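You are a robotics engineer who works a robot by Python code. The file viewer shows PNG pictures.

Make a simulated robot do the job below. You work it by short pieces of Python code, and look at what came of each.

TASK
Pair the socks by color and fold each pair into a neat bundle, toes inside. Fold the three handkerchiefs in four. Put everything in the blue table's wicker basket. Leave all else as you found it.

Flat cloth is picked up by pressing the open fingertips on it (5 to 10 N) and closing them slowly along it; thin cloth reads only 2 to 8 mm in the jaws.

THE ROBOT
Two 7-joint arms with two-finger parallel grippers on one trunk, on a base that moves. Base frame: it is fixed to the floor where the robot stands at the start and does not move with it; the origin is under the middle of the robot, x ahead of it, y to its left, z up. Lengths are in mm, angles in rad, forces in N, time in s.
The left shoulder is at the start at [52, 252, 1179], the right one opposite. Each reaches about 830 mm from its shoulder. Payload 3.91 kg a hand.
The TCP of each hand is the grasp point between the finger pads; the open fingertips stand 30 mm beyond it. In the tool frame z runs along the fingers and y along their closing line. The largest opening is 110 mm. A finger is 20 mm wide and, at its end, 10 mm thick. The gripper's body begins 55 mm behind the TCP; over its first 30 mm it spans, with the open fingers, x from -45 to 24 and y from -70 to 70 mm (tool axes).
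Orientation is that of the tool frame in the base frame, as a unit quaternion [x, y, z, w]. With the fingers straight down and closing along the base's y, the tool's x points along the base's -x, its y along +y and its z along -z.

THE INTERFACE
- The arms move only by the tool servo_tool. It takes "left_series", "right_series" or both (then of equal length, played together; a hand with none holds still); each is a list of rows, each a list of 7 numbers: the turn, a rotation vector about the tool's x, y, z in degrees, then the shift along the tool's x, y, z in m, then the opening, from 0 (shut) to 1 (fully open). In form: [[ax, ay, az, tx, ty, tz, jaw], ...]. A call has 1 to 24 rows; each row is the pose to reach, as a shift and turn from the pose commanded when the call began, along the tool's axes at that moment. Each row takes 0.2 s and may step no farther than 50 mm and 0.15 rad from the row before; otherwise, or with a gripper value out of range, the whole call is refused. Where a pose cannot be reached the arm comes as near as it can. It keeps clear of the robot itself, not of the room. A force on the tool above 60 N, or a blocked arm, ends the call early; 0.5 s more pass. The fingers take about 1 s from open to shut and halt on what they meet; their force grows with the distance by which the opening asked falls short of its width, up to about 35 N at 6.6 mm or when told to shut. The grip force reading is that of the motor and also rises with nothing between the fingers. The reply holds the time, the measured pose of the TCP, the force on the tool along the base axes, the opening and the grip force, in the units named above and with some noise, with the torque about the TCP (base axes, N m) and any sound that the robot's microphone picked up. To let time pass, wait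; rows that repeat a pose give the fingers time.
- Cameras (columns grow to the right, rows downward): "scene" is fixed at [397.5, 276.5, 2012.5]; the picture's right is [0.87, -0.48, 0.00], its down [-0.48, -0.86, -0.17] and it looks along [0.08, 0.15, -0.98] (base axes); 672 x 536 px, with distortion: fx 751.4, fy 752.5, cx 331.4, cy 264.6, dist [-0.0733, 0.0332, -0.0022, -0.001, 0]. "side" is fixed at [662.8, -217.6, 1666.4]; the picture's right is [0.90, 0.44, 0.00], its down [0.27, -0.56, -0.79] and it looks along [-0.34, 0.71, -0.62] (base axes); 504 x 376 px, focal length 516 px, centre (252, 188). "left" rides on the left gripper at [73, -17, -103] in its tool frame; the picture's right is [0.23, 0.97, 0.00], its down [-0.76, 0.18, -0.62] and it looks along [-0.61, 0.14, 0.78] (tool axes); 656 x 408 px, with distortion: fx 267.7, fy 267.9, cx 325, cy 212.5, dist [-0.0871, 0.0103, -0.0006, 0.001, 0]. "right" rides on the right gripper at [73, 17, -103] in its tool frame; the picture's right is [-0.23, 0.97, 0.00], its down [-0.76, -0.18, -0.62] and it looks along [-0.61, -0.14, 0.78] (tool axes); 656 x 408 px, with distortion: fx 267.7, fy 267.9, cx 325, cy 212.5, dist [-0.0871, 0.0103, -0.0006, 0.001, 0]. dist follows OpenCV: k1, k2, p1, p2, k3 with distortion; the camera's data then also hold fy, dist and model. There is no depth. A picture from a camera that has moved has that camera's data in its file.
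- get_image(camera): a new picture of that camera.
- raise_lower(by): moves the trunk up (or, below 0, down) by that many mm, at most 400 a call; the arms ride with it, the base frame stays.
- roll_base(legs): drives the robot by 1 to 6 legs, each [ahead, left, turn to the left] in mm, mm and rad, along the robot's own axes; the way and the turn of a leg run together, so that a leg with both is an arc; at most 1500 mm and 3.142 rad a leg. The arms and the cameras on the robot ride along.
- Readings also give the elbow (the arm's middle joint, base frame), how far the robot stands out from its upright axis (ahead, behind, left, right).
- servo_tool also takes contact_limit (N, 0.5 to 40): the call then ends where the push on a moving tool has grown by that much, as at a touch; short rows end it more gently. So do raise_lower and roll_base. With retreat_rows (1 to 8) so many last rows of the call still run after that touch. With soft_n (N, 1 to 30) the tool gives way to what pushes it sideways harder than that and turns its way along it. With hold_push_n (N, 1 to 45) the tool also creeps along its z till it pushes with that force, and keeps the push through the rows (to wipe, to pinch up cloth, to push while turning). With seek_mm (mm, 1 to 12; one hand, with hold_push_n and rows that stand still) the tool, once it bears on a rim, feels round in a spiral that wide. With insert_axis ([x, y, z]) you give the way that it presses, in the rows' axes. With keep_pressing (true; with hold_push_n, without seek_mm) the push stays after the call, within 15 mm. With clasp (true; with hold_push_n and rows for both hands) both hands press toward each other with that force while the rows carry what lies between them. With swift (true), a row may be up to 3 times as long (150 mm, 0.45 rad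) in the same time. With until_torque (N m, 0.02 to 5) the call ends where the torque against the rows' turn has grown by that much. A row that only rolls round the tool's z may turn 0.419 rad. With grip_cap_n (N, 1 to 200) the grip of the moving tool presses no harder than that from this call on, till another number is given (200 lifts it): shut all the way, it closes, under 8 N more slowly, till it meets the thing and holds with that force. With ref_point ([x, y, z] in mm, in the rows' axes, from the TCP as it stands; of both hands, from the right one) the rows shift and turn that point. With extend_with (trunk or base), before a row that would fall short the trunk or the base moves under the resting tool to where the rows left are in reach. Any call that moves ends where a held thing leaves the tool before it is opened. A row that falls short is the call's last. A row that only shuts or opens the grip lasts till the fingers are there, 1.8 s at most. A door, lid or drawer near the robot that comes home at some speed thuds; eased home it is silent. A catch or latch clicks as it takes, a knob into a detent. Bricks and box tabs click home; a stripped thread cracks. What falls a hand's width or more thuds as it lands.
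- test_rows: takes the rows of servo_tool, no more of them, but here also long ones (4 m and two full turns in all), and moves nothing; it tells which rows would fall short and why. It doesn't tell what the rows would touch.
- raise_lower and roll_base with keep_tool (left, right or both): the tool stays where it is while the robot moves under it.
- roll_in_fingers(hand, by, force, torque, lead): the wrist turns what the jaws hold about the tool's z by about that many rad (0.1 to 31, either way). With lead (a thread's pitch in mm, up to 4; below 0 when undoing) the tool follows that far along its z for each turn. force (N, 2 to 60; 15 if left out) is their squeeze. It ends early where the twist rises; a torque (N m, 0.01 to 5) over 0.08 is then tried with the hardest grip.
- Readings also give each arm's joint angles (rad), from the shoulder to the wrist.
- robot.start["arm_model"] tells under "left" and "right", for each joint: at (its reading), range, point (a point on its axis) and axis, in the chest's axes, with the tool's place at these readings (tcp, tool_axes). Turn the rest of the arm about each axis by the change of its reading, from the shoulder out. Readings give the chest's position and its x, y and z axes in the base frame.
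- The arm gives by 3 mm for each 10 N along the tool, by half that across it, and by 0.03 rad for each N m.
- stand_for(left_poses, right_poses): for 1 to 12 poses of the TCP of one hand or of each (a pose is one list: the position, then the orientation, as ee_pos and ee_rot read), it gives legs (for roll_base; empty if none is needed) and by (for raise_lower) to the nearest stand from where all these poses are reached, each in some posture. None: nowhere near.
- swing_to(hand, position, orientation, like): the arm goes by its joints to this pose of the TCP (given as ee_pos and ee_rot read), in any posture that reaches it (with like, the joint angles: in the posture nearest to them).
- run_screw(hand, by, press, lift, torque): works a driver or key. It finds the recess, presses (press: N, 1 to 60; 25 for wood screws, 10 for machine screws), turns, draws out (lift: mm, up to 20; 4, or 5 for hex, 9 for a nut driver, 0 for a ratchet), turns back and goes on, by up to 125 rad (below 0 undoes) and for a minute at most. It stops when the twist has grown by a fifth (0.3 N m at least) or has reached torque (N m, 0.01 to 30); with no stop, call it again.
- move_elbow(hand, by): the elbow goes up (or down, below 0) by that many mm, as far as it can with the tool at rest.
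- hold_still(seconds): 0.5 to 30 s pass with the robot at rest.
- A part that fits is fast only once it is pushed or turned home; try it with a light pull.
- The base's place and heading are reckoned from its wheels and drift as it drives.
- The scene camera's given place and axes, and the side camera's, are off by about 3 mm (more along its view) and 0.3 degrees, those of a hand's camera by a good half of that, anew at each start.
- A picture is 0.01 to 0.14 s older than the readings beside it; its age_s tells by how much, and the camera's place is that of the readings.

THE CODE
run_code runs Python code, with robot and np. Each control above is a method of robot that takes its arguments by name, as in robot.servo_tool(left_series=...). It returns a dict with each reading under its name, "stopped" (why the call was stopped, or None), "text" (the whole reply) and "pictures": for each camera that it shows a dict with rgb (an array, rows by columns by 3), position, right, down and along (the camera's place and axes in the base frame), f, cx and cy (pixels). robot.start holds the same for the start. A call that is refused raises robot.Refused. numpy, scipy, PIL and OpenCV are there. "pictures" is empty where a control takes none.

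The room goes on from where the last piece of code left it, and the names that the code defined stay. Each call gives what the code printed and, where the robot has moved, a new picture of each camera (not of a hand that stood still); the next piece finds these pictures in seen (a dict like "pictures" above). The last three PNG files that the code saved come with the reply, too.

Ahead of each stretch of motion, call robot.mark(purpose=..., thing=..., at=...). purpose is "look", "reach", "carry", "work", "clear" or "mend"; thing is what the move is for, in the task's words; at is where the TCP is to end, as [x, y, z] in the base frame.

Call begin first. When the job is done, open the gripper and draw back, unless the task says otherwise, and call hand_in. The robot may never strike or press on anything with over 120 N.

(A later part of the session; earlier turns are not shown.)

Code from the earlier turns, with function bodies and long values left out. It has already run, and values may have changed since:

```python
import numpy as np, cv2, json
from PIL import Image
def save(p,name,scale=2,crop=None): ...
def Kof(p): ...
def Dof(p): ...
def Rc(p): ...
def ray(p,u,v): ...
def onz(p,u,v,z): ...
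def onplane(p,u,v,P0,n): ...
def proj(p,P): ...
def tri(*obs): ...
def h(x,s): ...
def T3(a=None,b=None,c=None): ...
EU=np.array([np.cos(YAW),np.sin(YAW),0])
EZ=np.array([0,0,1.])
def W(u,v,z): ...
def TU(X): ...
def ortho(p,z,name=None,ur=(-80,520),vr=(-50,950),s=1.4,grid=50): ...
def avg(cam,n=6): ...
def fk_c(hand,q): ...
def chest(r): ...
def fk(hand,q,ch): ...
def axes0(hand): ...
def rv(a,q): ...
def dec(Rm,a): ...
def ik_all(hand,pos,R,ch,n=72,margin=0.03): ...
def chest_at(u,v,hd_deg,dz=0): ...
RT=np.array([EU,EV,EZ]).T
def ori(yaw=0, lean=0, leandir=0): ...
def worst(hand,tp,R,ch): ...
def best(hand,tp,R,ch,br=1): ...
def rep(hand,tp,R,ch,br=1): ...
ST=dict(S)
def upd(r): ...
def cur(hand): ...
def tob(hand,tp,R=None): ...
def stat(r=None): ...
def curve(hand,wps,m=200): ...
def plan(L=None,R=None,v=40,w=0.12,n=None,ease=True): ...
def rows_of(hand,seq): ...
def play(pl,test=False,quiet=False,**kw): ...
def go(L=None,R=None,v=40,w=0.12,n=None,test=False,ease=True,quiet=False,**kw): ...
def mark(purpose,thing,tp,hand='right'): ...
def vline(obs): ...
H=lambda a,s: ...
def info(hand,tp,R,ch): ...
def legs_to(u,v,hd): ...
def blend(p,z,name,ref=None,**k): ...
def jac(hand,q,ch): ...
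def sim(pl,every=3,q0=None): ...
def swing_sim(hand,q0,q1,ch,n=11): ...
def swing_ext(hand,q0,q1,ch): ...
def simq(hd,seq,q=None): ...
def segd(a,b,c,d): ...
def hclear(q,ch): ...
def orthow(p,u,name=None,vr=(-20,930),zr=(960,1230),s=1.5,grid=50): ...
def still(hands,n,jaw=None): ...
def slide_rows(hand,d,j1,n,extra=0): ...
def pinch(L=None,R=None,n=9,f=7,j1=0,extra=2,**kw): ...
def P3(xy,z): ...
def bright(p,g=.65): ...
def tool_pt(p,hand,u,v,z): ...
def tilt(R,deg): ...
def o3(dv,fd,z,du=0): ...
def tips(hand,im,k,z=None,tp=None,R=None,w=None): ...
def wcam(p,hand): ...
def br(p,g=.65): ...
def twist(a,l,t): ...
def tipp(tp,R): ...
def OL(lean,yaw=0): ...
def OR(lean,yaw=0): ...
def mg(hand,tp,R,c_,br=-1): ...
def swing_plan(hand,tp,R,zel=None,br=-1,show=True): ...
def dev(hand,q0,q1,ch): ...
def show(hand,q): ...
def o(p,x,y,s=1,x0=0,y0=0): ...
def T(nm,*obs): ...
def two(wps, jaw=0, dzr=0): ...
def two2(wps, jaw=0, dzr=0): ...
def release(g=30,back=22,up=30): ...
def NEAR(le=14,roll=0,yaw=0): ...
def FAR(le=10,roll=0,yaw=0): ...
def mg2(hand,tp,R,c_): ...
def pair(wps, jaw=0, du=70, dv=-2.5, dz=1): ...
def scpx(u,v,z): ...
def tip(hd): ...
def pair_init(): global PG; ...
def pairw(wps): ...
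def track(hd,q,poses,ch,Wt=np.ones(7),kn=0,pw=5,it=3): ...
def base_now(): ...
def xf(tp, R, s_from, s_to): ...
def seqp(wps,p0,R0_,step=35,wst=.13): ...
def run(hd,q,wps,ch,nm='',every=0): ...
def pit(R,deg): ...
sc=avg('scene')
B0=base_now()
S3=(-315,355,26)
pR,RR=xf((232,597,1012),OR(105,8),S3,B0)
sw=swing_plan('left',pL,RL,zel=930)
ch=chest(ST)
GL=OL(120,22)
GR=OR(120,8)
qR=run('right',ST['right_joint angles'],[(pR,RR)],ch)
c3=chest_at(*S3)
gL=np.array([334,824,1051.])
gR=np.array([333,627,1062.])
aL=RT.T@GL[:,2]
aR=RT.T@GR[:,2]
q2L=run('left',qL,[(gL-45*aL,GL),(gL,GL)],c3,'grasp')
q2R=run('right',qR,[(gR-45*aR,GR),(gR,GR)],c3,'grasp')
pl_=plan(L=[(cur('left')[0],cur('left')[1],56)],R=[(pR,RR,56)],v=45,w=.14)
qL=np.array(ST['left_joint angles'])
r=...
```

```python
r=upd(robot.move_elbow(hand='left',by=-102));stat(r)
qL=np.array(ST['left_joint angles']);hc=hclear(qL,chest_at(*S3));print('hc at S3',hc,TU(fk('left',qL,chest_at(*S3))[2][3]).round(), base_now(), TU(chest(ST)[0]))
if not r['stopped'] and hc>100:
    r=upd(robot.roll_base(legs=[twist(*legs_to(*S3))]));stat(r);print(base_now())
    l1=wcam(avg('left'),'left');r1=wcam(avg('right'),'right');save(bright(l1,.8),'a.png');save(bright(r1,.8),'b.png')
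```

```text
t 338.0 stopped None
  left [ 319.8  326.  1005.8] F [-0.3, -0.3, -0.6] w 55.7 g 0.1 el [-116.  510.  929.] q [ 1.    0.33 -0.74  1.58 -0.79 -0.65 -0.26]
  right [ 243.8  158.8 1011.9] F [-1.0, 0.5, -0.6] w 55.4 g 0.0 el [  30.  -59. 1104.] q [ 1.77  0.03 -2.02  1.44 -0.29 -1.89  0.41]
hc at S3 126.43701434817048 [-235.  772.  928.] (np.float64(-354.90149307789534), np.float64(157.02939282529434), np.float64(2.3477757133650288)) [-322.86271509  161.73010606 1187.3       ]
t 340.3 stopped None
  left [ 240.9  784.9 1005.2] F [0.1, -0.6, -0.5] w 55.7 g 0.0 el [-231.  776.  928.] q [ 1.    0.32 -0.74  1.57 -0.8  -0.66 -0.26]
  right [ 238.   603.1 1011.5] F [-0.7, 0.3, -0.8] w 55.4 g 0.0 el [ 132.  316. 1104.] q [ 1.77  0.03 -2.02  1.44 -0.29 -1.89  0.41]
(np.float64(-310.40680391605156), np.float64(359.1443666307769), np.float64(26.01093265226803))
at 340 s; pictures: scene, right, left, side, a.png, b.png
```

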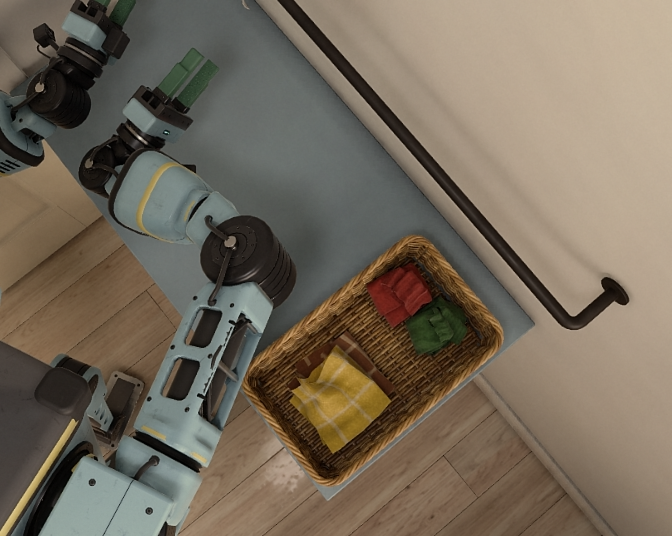

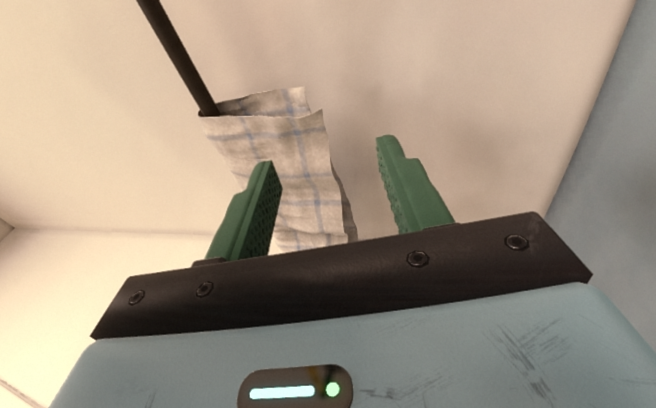

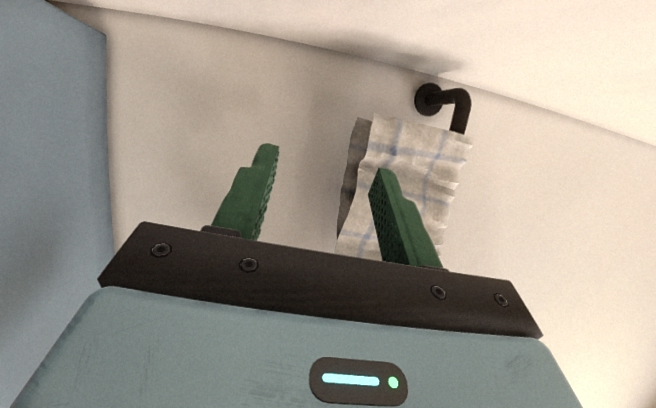

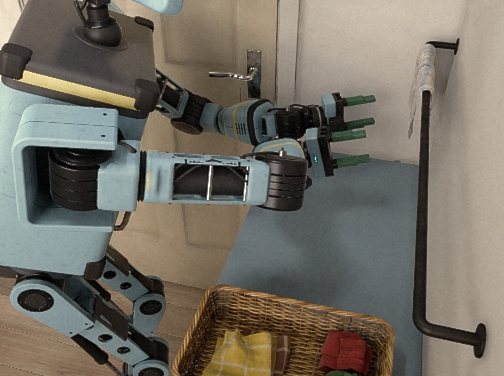

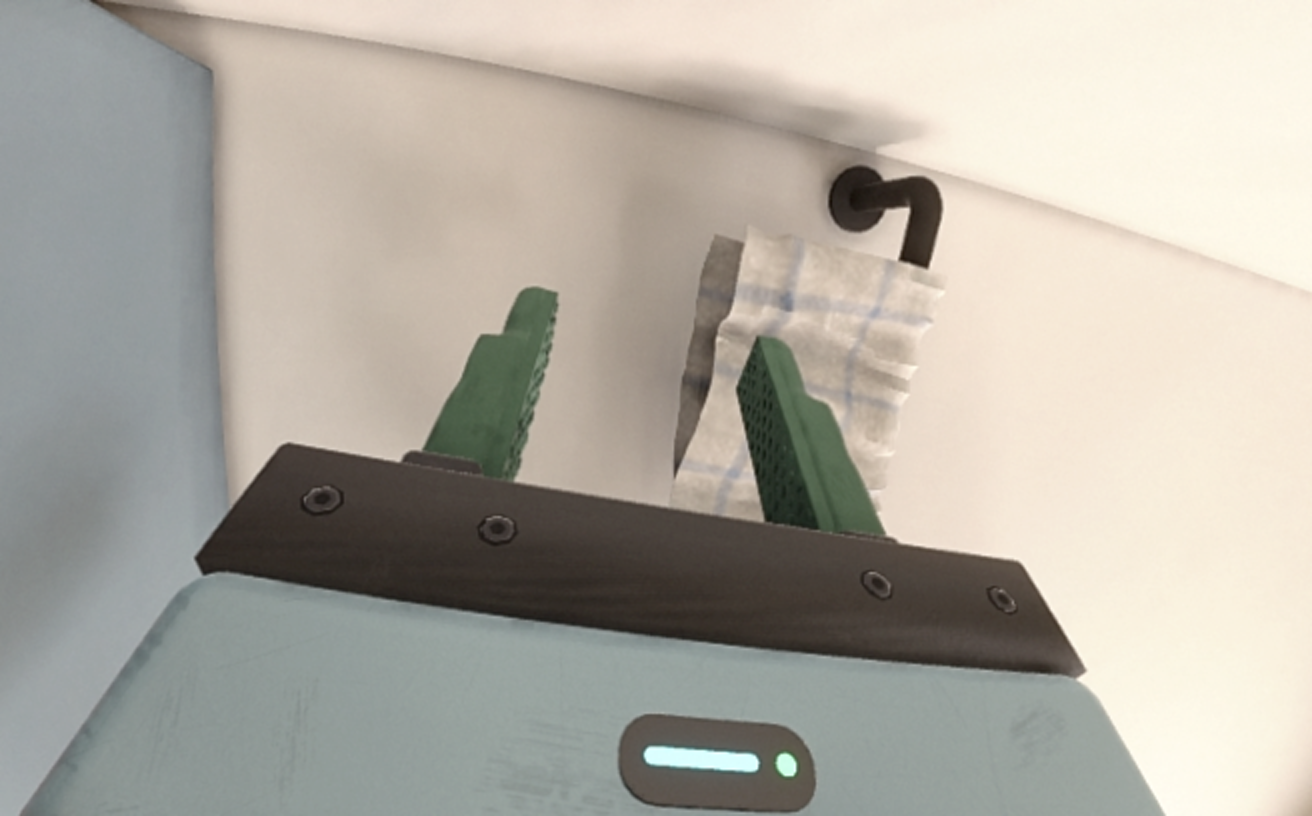

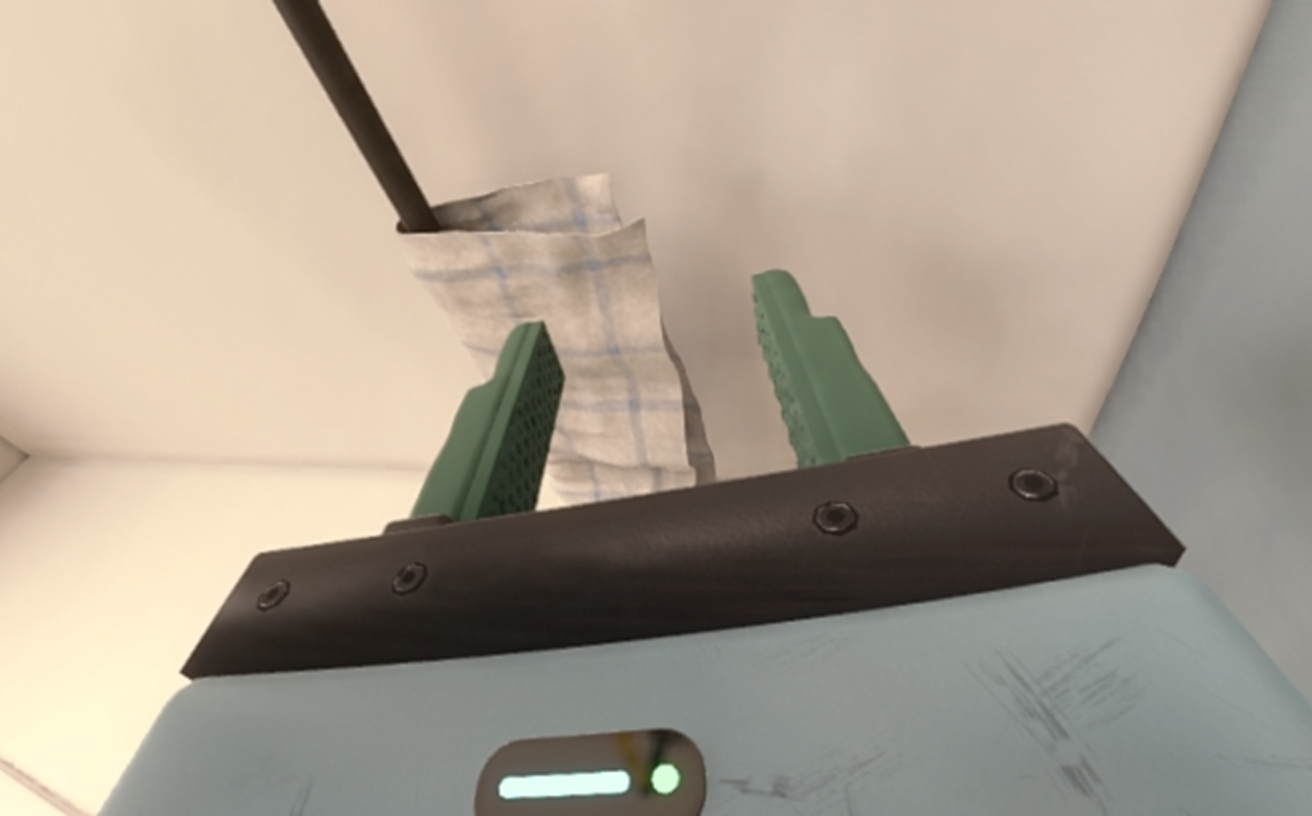

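```python
sd=avg('side');sc=avg('scene')
save(bright(sd)[30:180,310:470],'a.png',6)
for u in(340,350,360):
    print(u,'L corner',TU(onplane(*o(l1,748,226,2),W(u,0,0),EU)).round(1),'R corner',TU(onplane(*o(r1,644,219,2),W(u,0,0),EU)).round(1))
for u in(380,390):print(u,'back L',TU(onplane(*o(l1,714,236,2),W(u,0,0),EU)).round(1),'back R',TU(onplane(*o(r1,608,173,2),W(u,0,0),EU)).round(1))
for nm,ob in(('wallcorner L',o(l1,600,87,2)),('wc L2',o(l1,1000,185,2)),('wc R',o(r1,200,462,2)),('wc R2',o(r1,420,467,2)),('flange',o(l1,858,198,2))):
    print(nm,TU(onplane(*ob,W(443,0,0),EU)).round(1))
print('table corner',TU(onz(*o(l1,212,70,2),800)).round(1))
im=cv2.resize(bright(sd)[30:180,310:470],None,fx=6,fy=6,interpolation=cv2.INTER_CUBIC)
im2=cv2.resize(bright(sc)[0:130,40:270],None,fx=5,fy=5,interpolation=cv2.INTER_CUBIC)
for hd in('left','right'):
    p,R=cur(hd);w=ST[hd+'_width']
    for sg in(1,-1):
        for x in(-10,10):
            P=W(*p)+R@np.array([x,sg*(w/2+5),30]);q=proj(sd,P)[0];cv2.circle(im,(int((q[0]-310+.5)*6),int((q[1]-30+.5)*6)),3,(255,0,0),-1)
            q=proj(sc,P)[0];cv2.circle(im2,(int((q[0]-40+.5)*5),int((q[1]+.5)*5)),3,(255,0,0),-1)
Image.fromarray(im).save('a.png');Image.fromarray(im2).save('b.png')
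```

```text
340 L corner [ 340.   838.8 1056.2] R corner [ 340.   607.  1039.6]
350 L corner [ 350.   840.  1059.9] R corner [ 350.   611.7 1043.4]
360 L corner [ 360.   841.1 1063.6] R corner [ 360.   616.5 1047.2]
380 back L [ 380.   835.7 1055.1] back R [ 380.   602.1 1065.2]
390 back L [ 390.   836.5 1058.2] back R [ 390.   605.8 1069.5]
wallcorner L [443.  906.5 995.8]
wc L2 [ 443.   913.1 1266.3]
wc R [ 443.   918.3 1893.6]
wc R2 [ 443.   910.3 1431.6]
flange [ 443.   881.2 1162.6]
table corner [445.2 880.4 800. ]
at 340 s; pictures: a.png, b.png
```

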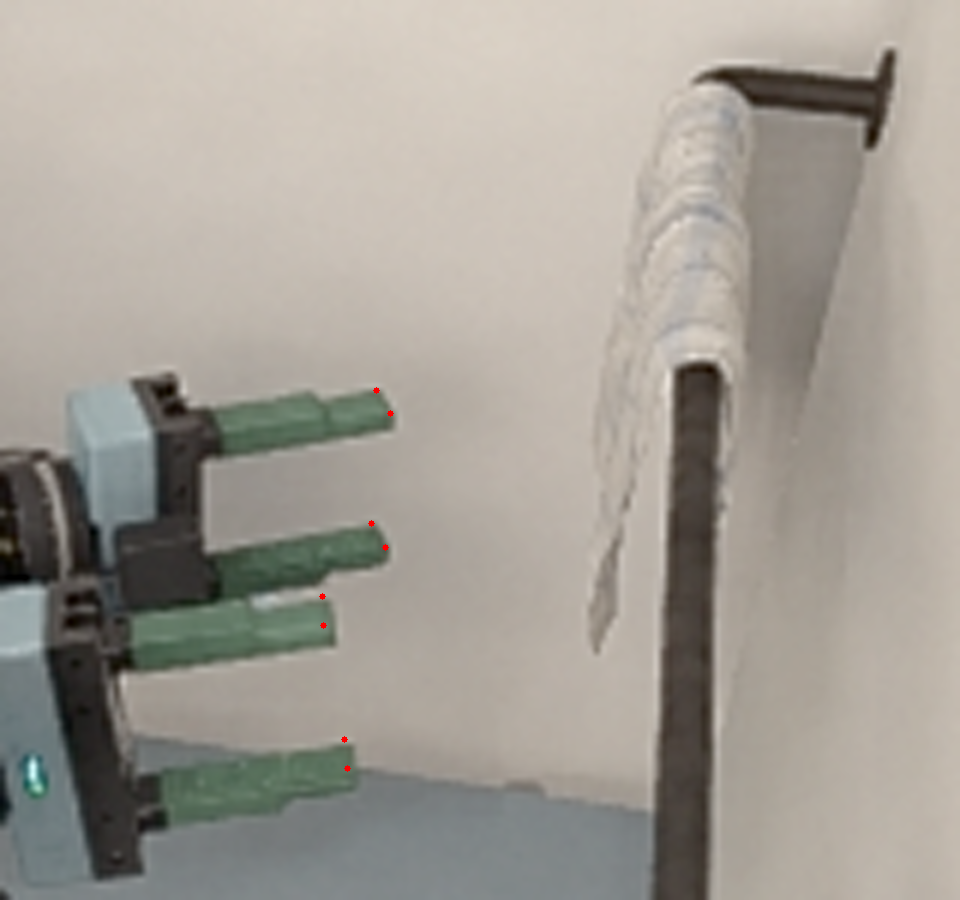

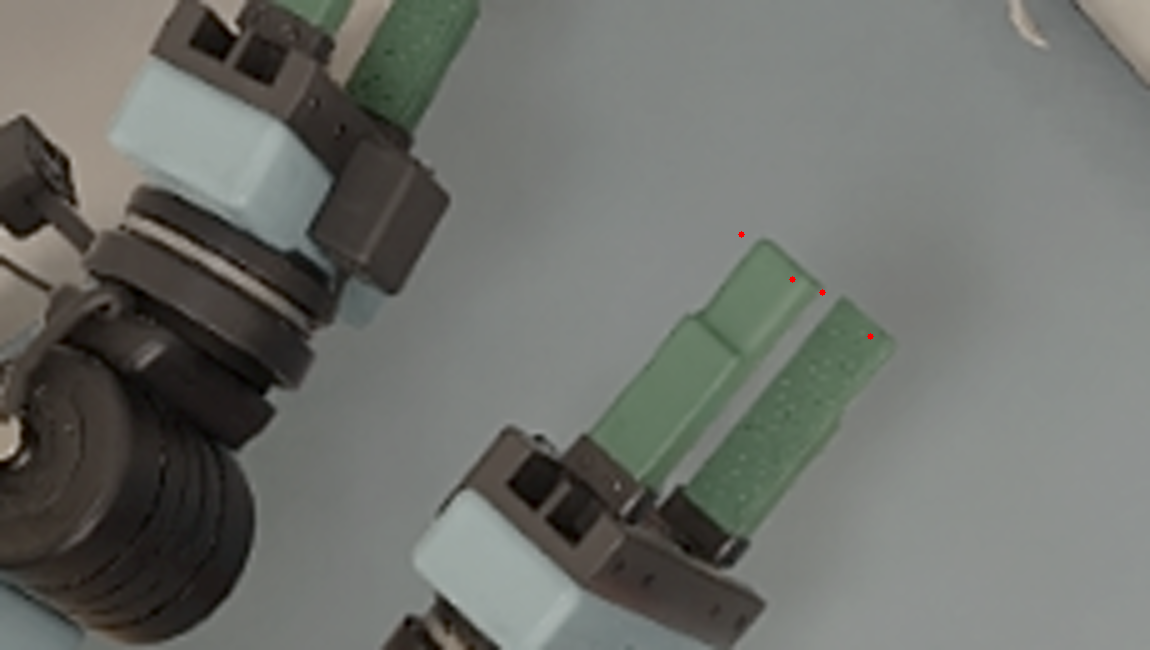

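```python
gL=np.array([333,818,1072.]);gR=np.array([332,621,1056.])
c3=chest(ST)
q=run('left',ST['left_joint angles'],[(gL-48*aL,GL)],c3,'appr');q=run('left',q,[(gL,GL)],c3,'grasp')
p,R,_=fk('left',q,c3);print('cam',TU(p-103*R[:,2]+90*R[:,0]-17*R[:,1]).round())
pl_=plan(L=[(gL-48*aL,GL,56)],R=[(gR-48*aR,GR,56)],v=22,w=.08);play(pl_,test=True)
r=play(pl_);print('hc',hclear(np.array(ST['left_joint angles']),chest(ST)))
l2=wcam(avg('left'),'left');r2=wcam(avg('right'),'right');save(bright(l2,.8)[40:280,200:500],'a.png',4);save(bright(r2,.8)[30:270,160:460],'b.png',4)
```

```text
appr left err 0 q [ 1.17  0.17 -0.75  1.08 -1.83 -0.64  0.72] el [-166.  750.  960.] vmax 760.0 zmin 926.0 hc 122 J6min -0.64 J4 1.08 1.48
grasp left err 0 q [ 1.33  0.1  -0.8   0.84 -1.87 -0.65  0.86] el [-127.  744. 1002.] vmax 748.0 zmin 979.0 hc 112 J6min -0.65 J4 0.84 0.97
cam [ 224.  871. 1006.]
7 rows: every row is in reach
t 342.3 stopped None
  left [ 294.7  803.4 1048. ] F [-0.2, -0.7, -0.6] w 55.7 g 0.0 el [-165.  759.  966.] q [ 1.2   0.19 -0.82  1.08 -1.76 -0.69  0.71]
  right [ 290.6  616.8 1031.8] F [-1.2, 0.0, -0.7] w 55.4 g 0.0 el [ 121.  332. 1097.] q [ 1.75 -0.03 -2.09  1.1  -0.45 -1.78  0.52]
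  # left joints allow a turn about the tool's z of: [4.189, -2.269]
  # right joints allow a turn about the tool's z of: [2.793, -3.84]
hc 110.85193676141579
at 342 s; pictures: scene, right, left, side, a.png, b.png
```

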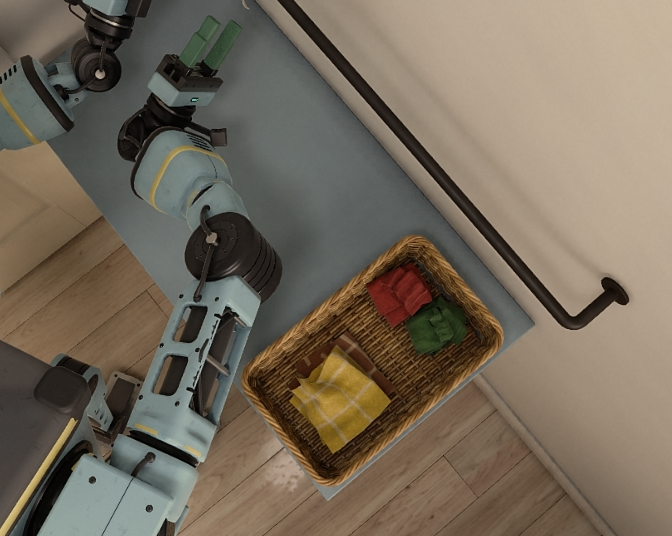

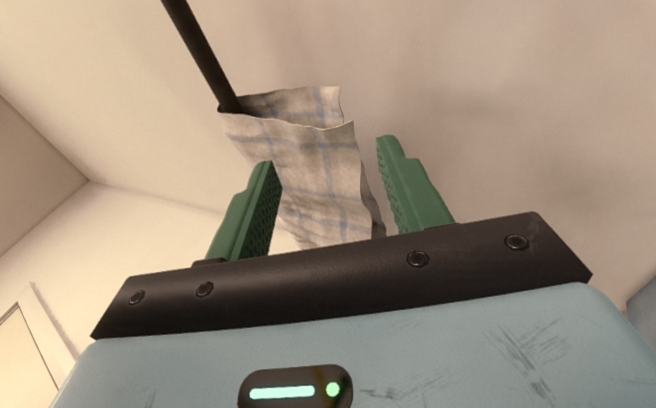

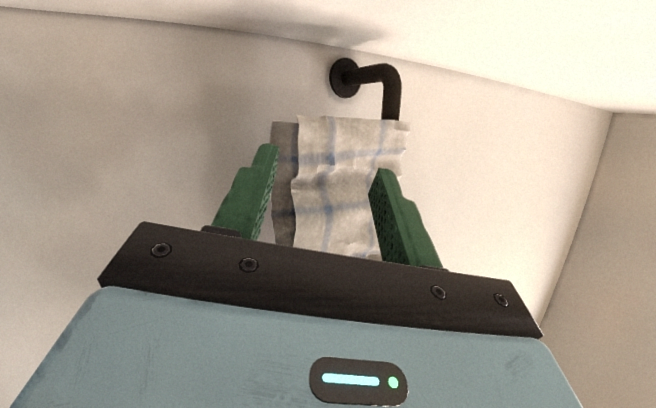

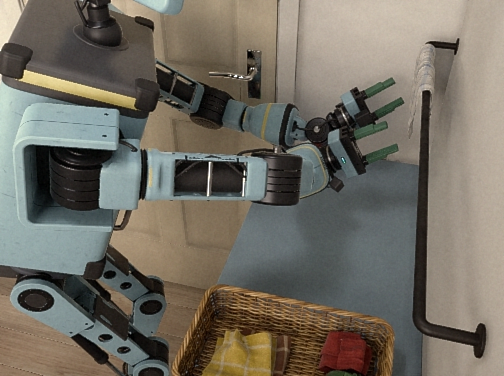

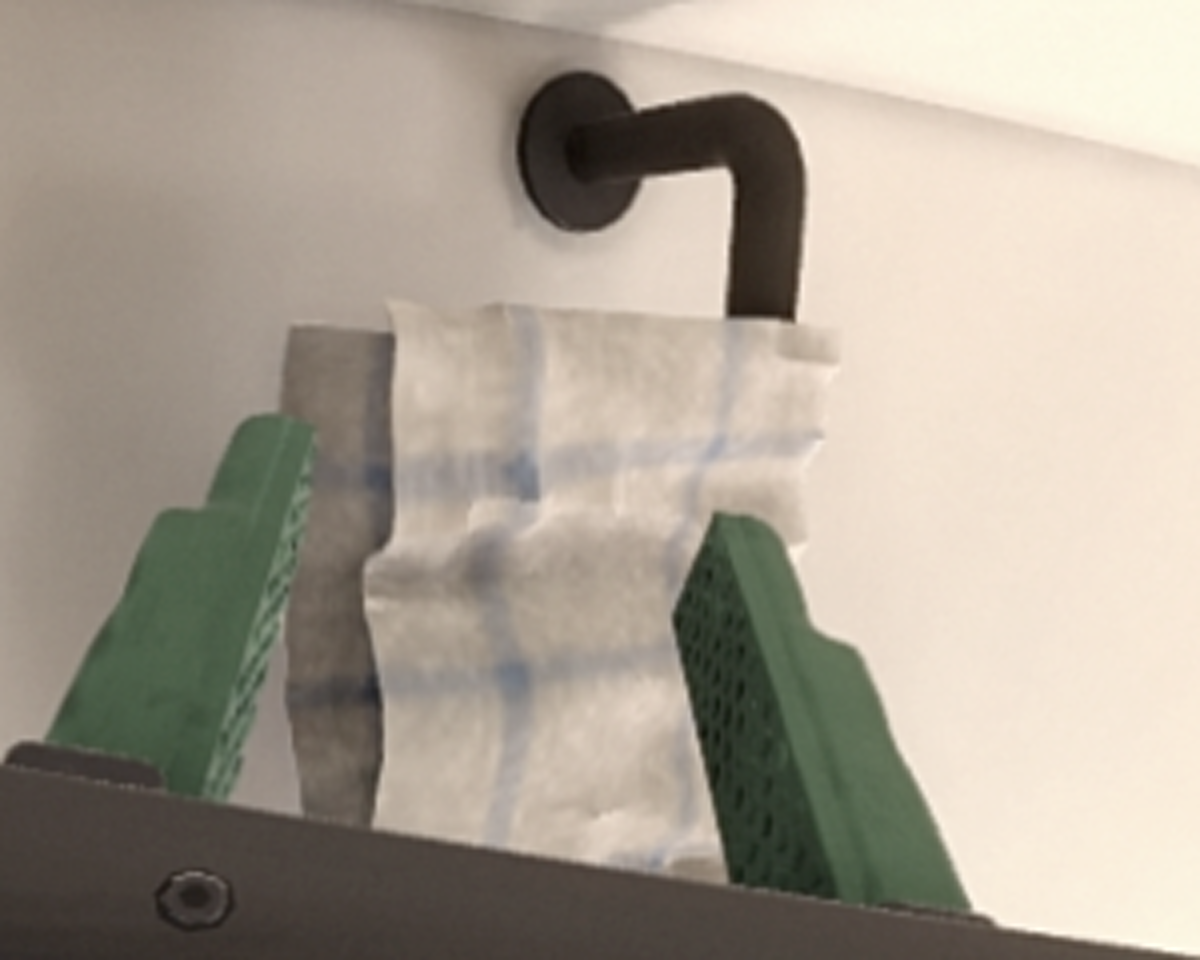

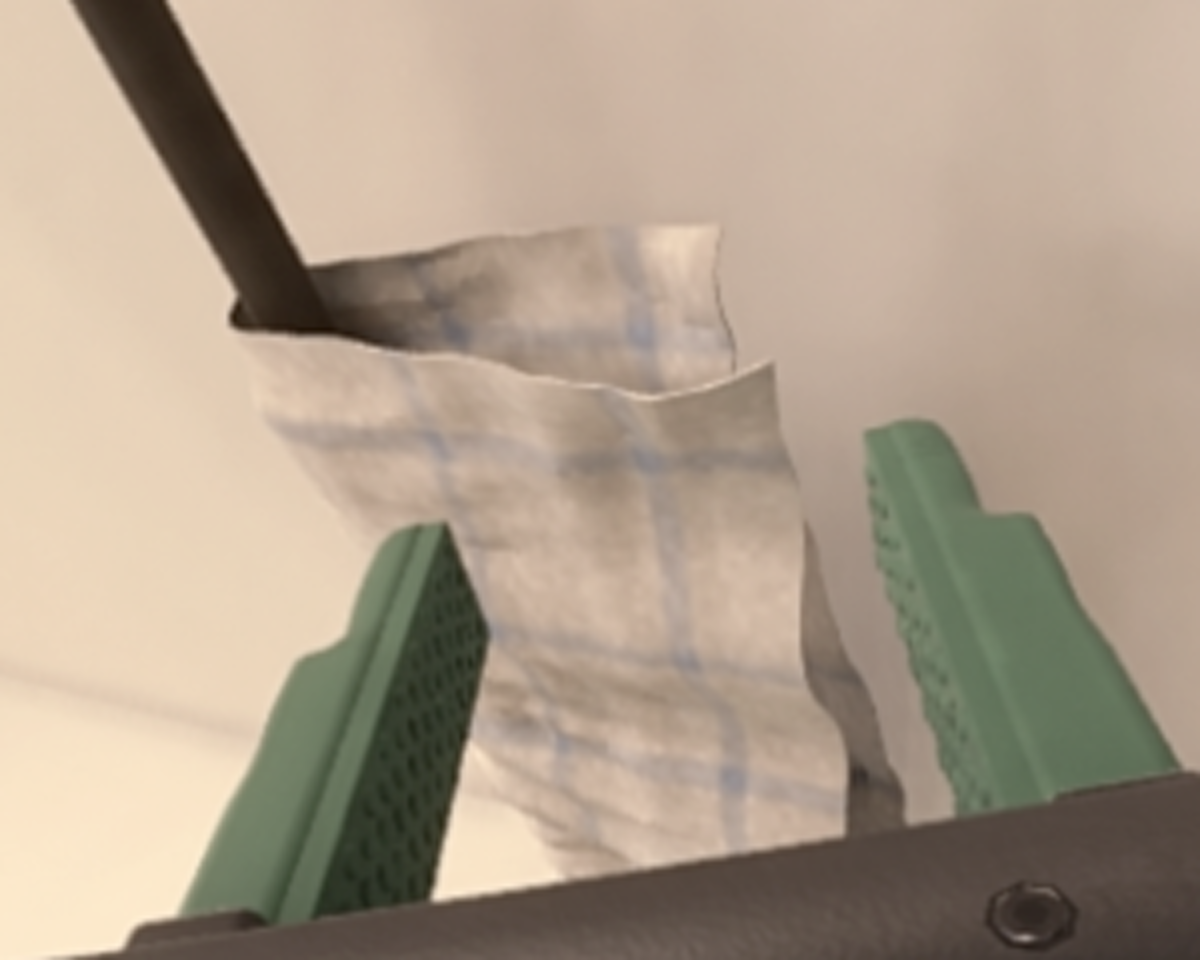

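```python
save(bright(l1,.8)[40:280,250:550],'a.png',4);save(bright(r1,.8)[30:270,160:460],'b.png',4)
print(TU(l1['position']).round(),TU(l2['position']).round(),TU(r1['position']).round(),TU(r2['position']).round())
T('L front',o(l1,748,226,2),o(l2,388,299,4,200,40));T('L back',o(l1,714,236,2),o(l2,290,326,4,200,40))
T('L cross',o(l1,788,302,2),o(l2,527,468,4,200,40))
T('R front',o(r1,644,219,2),o(r2,774,361,4,160,30));T('R back',o(r1,608,173,2),o(r2,721,225,4,160,30))
T('R cross',o(r1,595,265,2),o(r2,646,458,4,160,30))
T('R front side',o(sd,596,653,6,310,30),o(r2,774,361,4,160,30))
```

```text
[122. 814. 975.] [194. 841. 981.] [154. 518. 968.] [221. 534. 966.]
L front [ 358.7  841.7 1063.8] [0.9, 0.9]
L back [ 387.   836.9 1057.9] [0.9, 0.9]
L cross [ 356.1  812.7 1090. ] [1.5, 1.5]
R front [ 359.7  616.1 1047.2] [0.3, 0.3]
R back [ 392.6  607.  1070.5] [0.2, 0.2]
R cross [ 353.3  631.2 1073.7] [0.3, 0.3]
R front side [ 357.8  613.9 1045.3] [1.0, 1.0]
at 342 s; pictures: a.png, b.png
```

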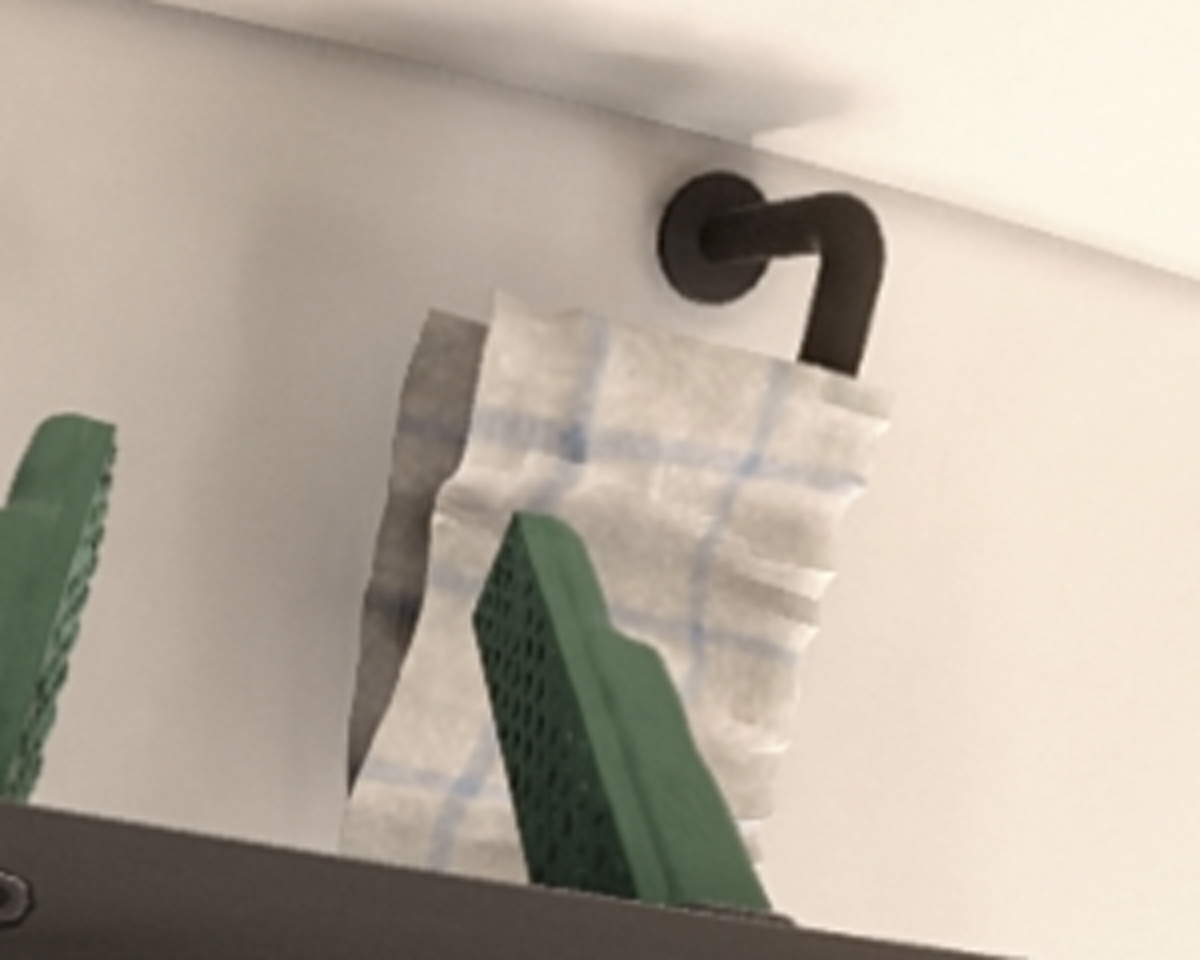

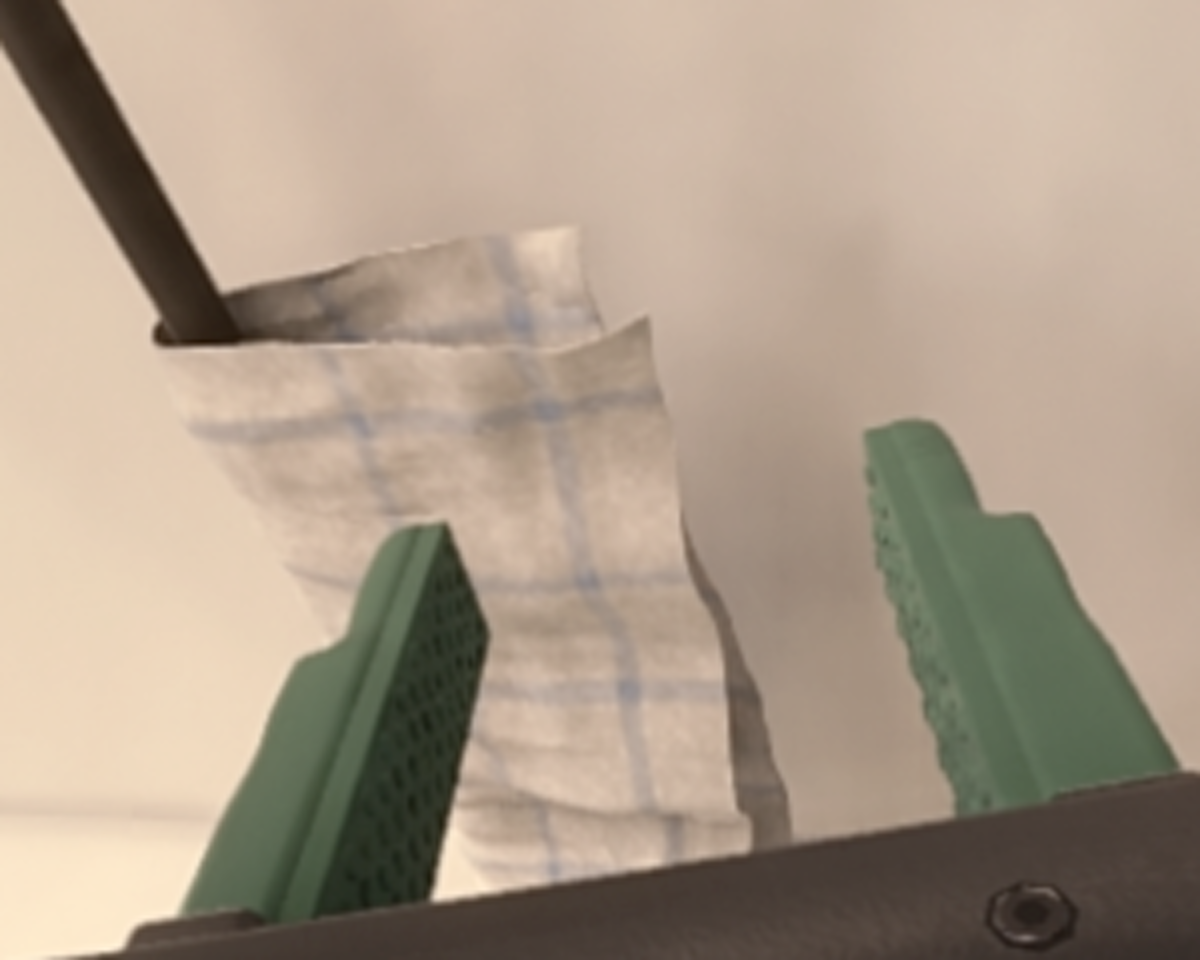

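```python
gL=np.array([338.5,819,1075.]);gR=np.array([338.5,624,1058.])
mark('reach','white handkerchief',gL,'left')
r=go(L=[(gL-20*aL,GL,56),(gL,GL,56)],R=[(gR-20*aR,GR,56),(gR,GR,56)],v=14)
print('hc',hclear(np.array(ST['left_joint angles']),chest(ST)))
l3=wcam(avg('left',3),'left');r3=wcam(avg('right',3),'right');save(bright(l3,.8)[40:280,200:500],'a.png',3);save(bright(r3,.8)[30:270,160:460],'b.png',3)
if not r['stopped']:
    r=pinch(L=(-8,0,0),R=(-9,0,0),n=6,f=0)
```

```text
t 343.6 stopped None
  left [ 338.2  819.  1074.3] F [0.1, -0.3, -0.8] w 55.7 g 0.1 el [-122.  747. 1010.] q [ 1.37  0.1  -0.87  0.8  -1.81 -0.68  0.86]
  right [ 338.7  623.9 1058.1] F [-1.0, 0.0, -0.8] w 55.4 g 0.2 el [ 121.  338. 1109.] q [ 1.79 -0.05 -2.09  0.95 -0.41 -1.62  0.56]
  # left joints allow a turn about the tool's z of: [4.189, -2.094]
  # right joints allow a turn about the tool's z of: [2.618, -3.84]
hc 107.13832843403137
t 345.5 stopped None
  left [ 330.5  819.2 1074.5] F [0.2, -0.4, -0.7] w 6.7 g 18.9 el [-130.  753. 1002.] q [ 1.34  0.13 -0.84  0.87 -1.78 -0.66  0.82]
  right [ 330.4  623.8 1058.5] F [-1.2, -0.1, -0.9] w 1.7 g 34.8 el [ 122.  336. 1111.] q [ 1.79 -0.04 -2.09  0.99 -0.41 -1.65  0.55]
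  # left joints allow a turn about the tool's z of: [4.189, -2.094]
  # right joints allow a turn about the tool's z of: [2.618, -3.84]
at 346 s; pictures: scene, right, left, side, a.png, b.png
```

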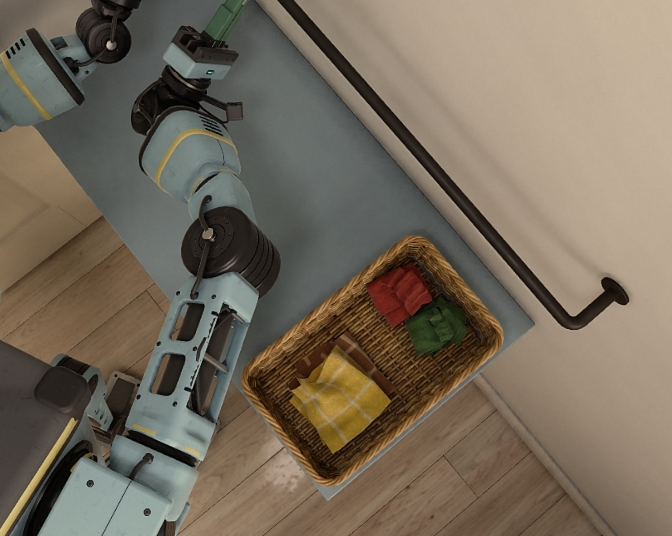

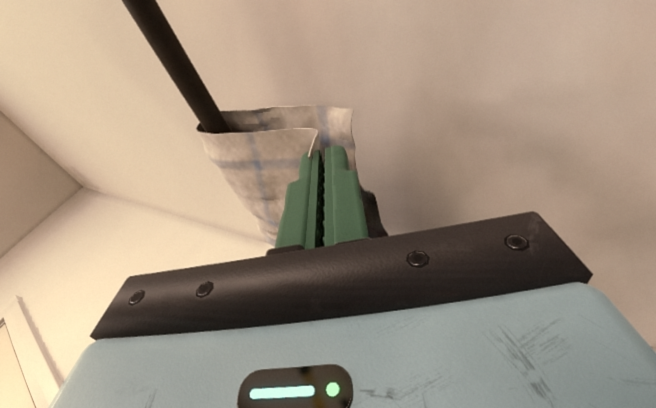

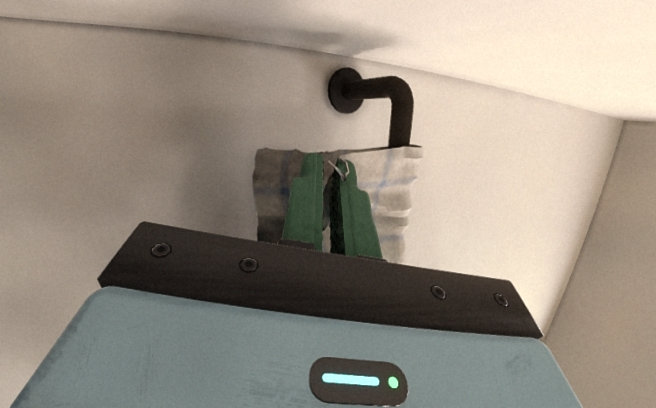

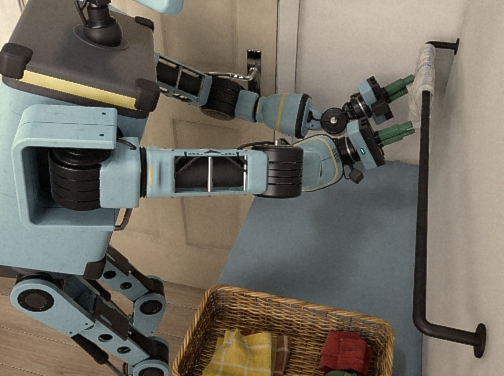

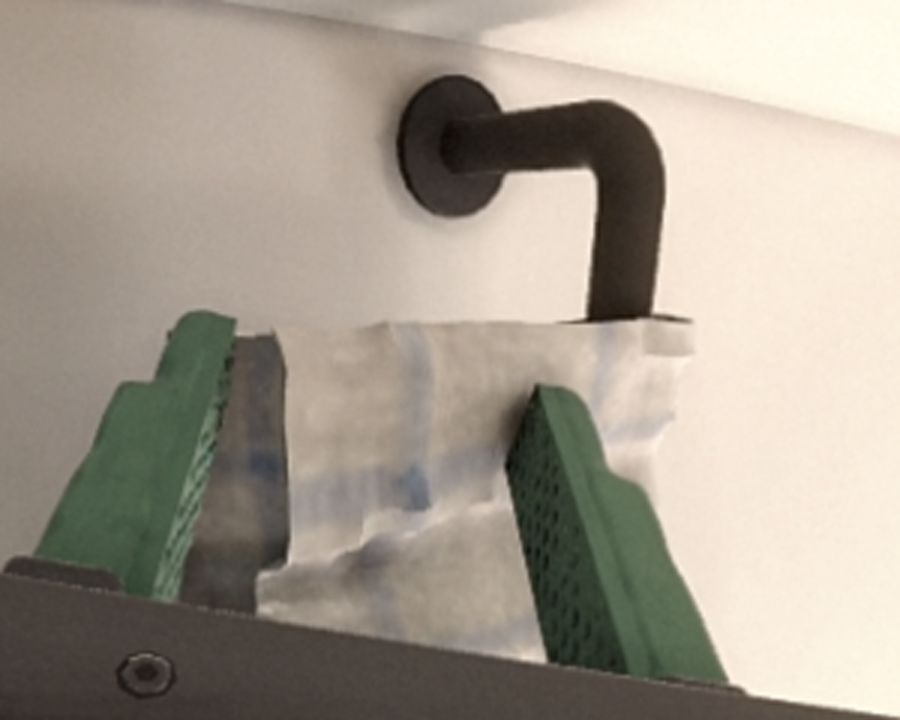

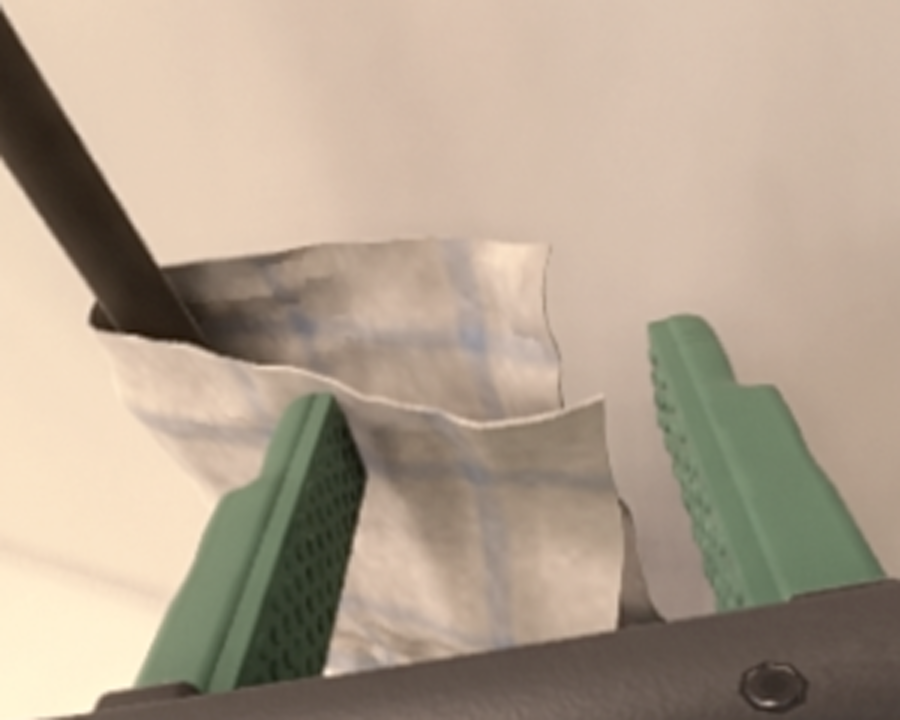

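```python
g=robot.get_image(camera='left');print({k_:v for k_,v in g.items() if k_ not in('pictures','rgb')}.keys())
l4=wcam(avg('left'),'left');r4=wcam(avg('right'),'right');save(bright(l4,.6)[110:270,240:440],'a.png',6);save(bright(r4,.6)[90:260,200:400],'b.png',6)
r=upd(robot.hold_still(seconds=.5));stat(r)
```

```text
dict_keys(['stopped', 'text', 'taken'])
t 346.0 stopped None
  left [ 330.6  819.1 1074.6] F [0.2, -0.6, -0.9] w 6.7 g 19.0 el [-130.  753. 1003.] q [ 1.34  0.13 -0.84  0.87 -1.78 -0.66  0.82]
  right [ 330.5  623.8 1058.5] F [-1.3, 0.2, -0.7] w 1.7 g 35.8 el [ 122.  336. 1111.] q [ 1.79 -0.04 -2.09  0.99 -0.41 -1.65  0.55]
at 346 s; pictures: scene, side, a.png, b.png
```

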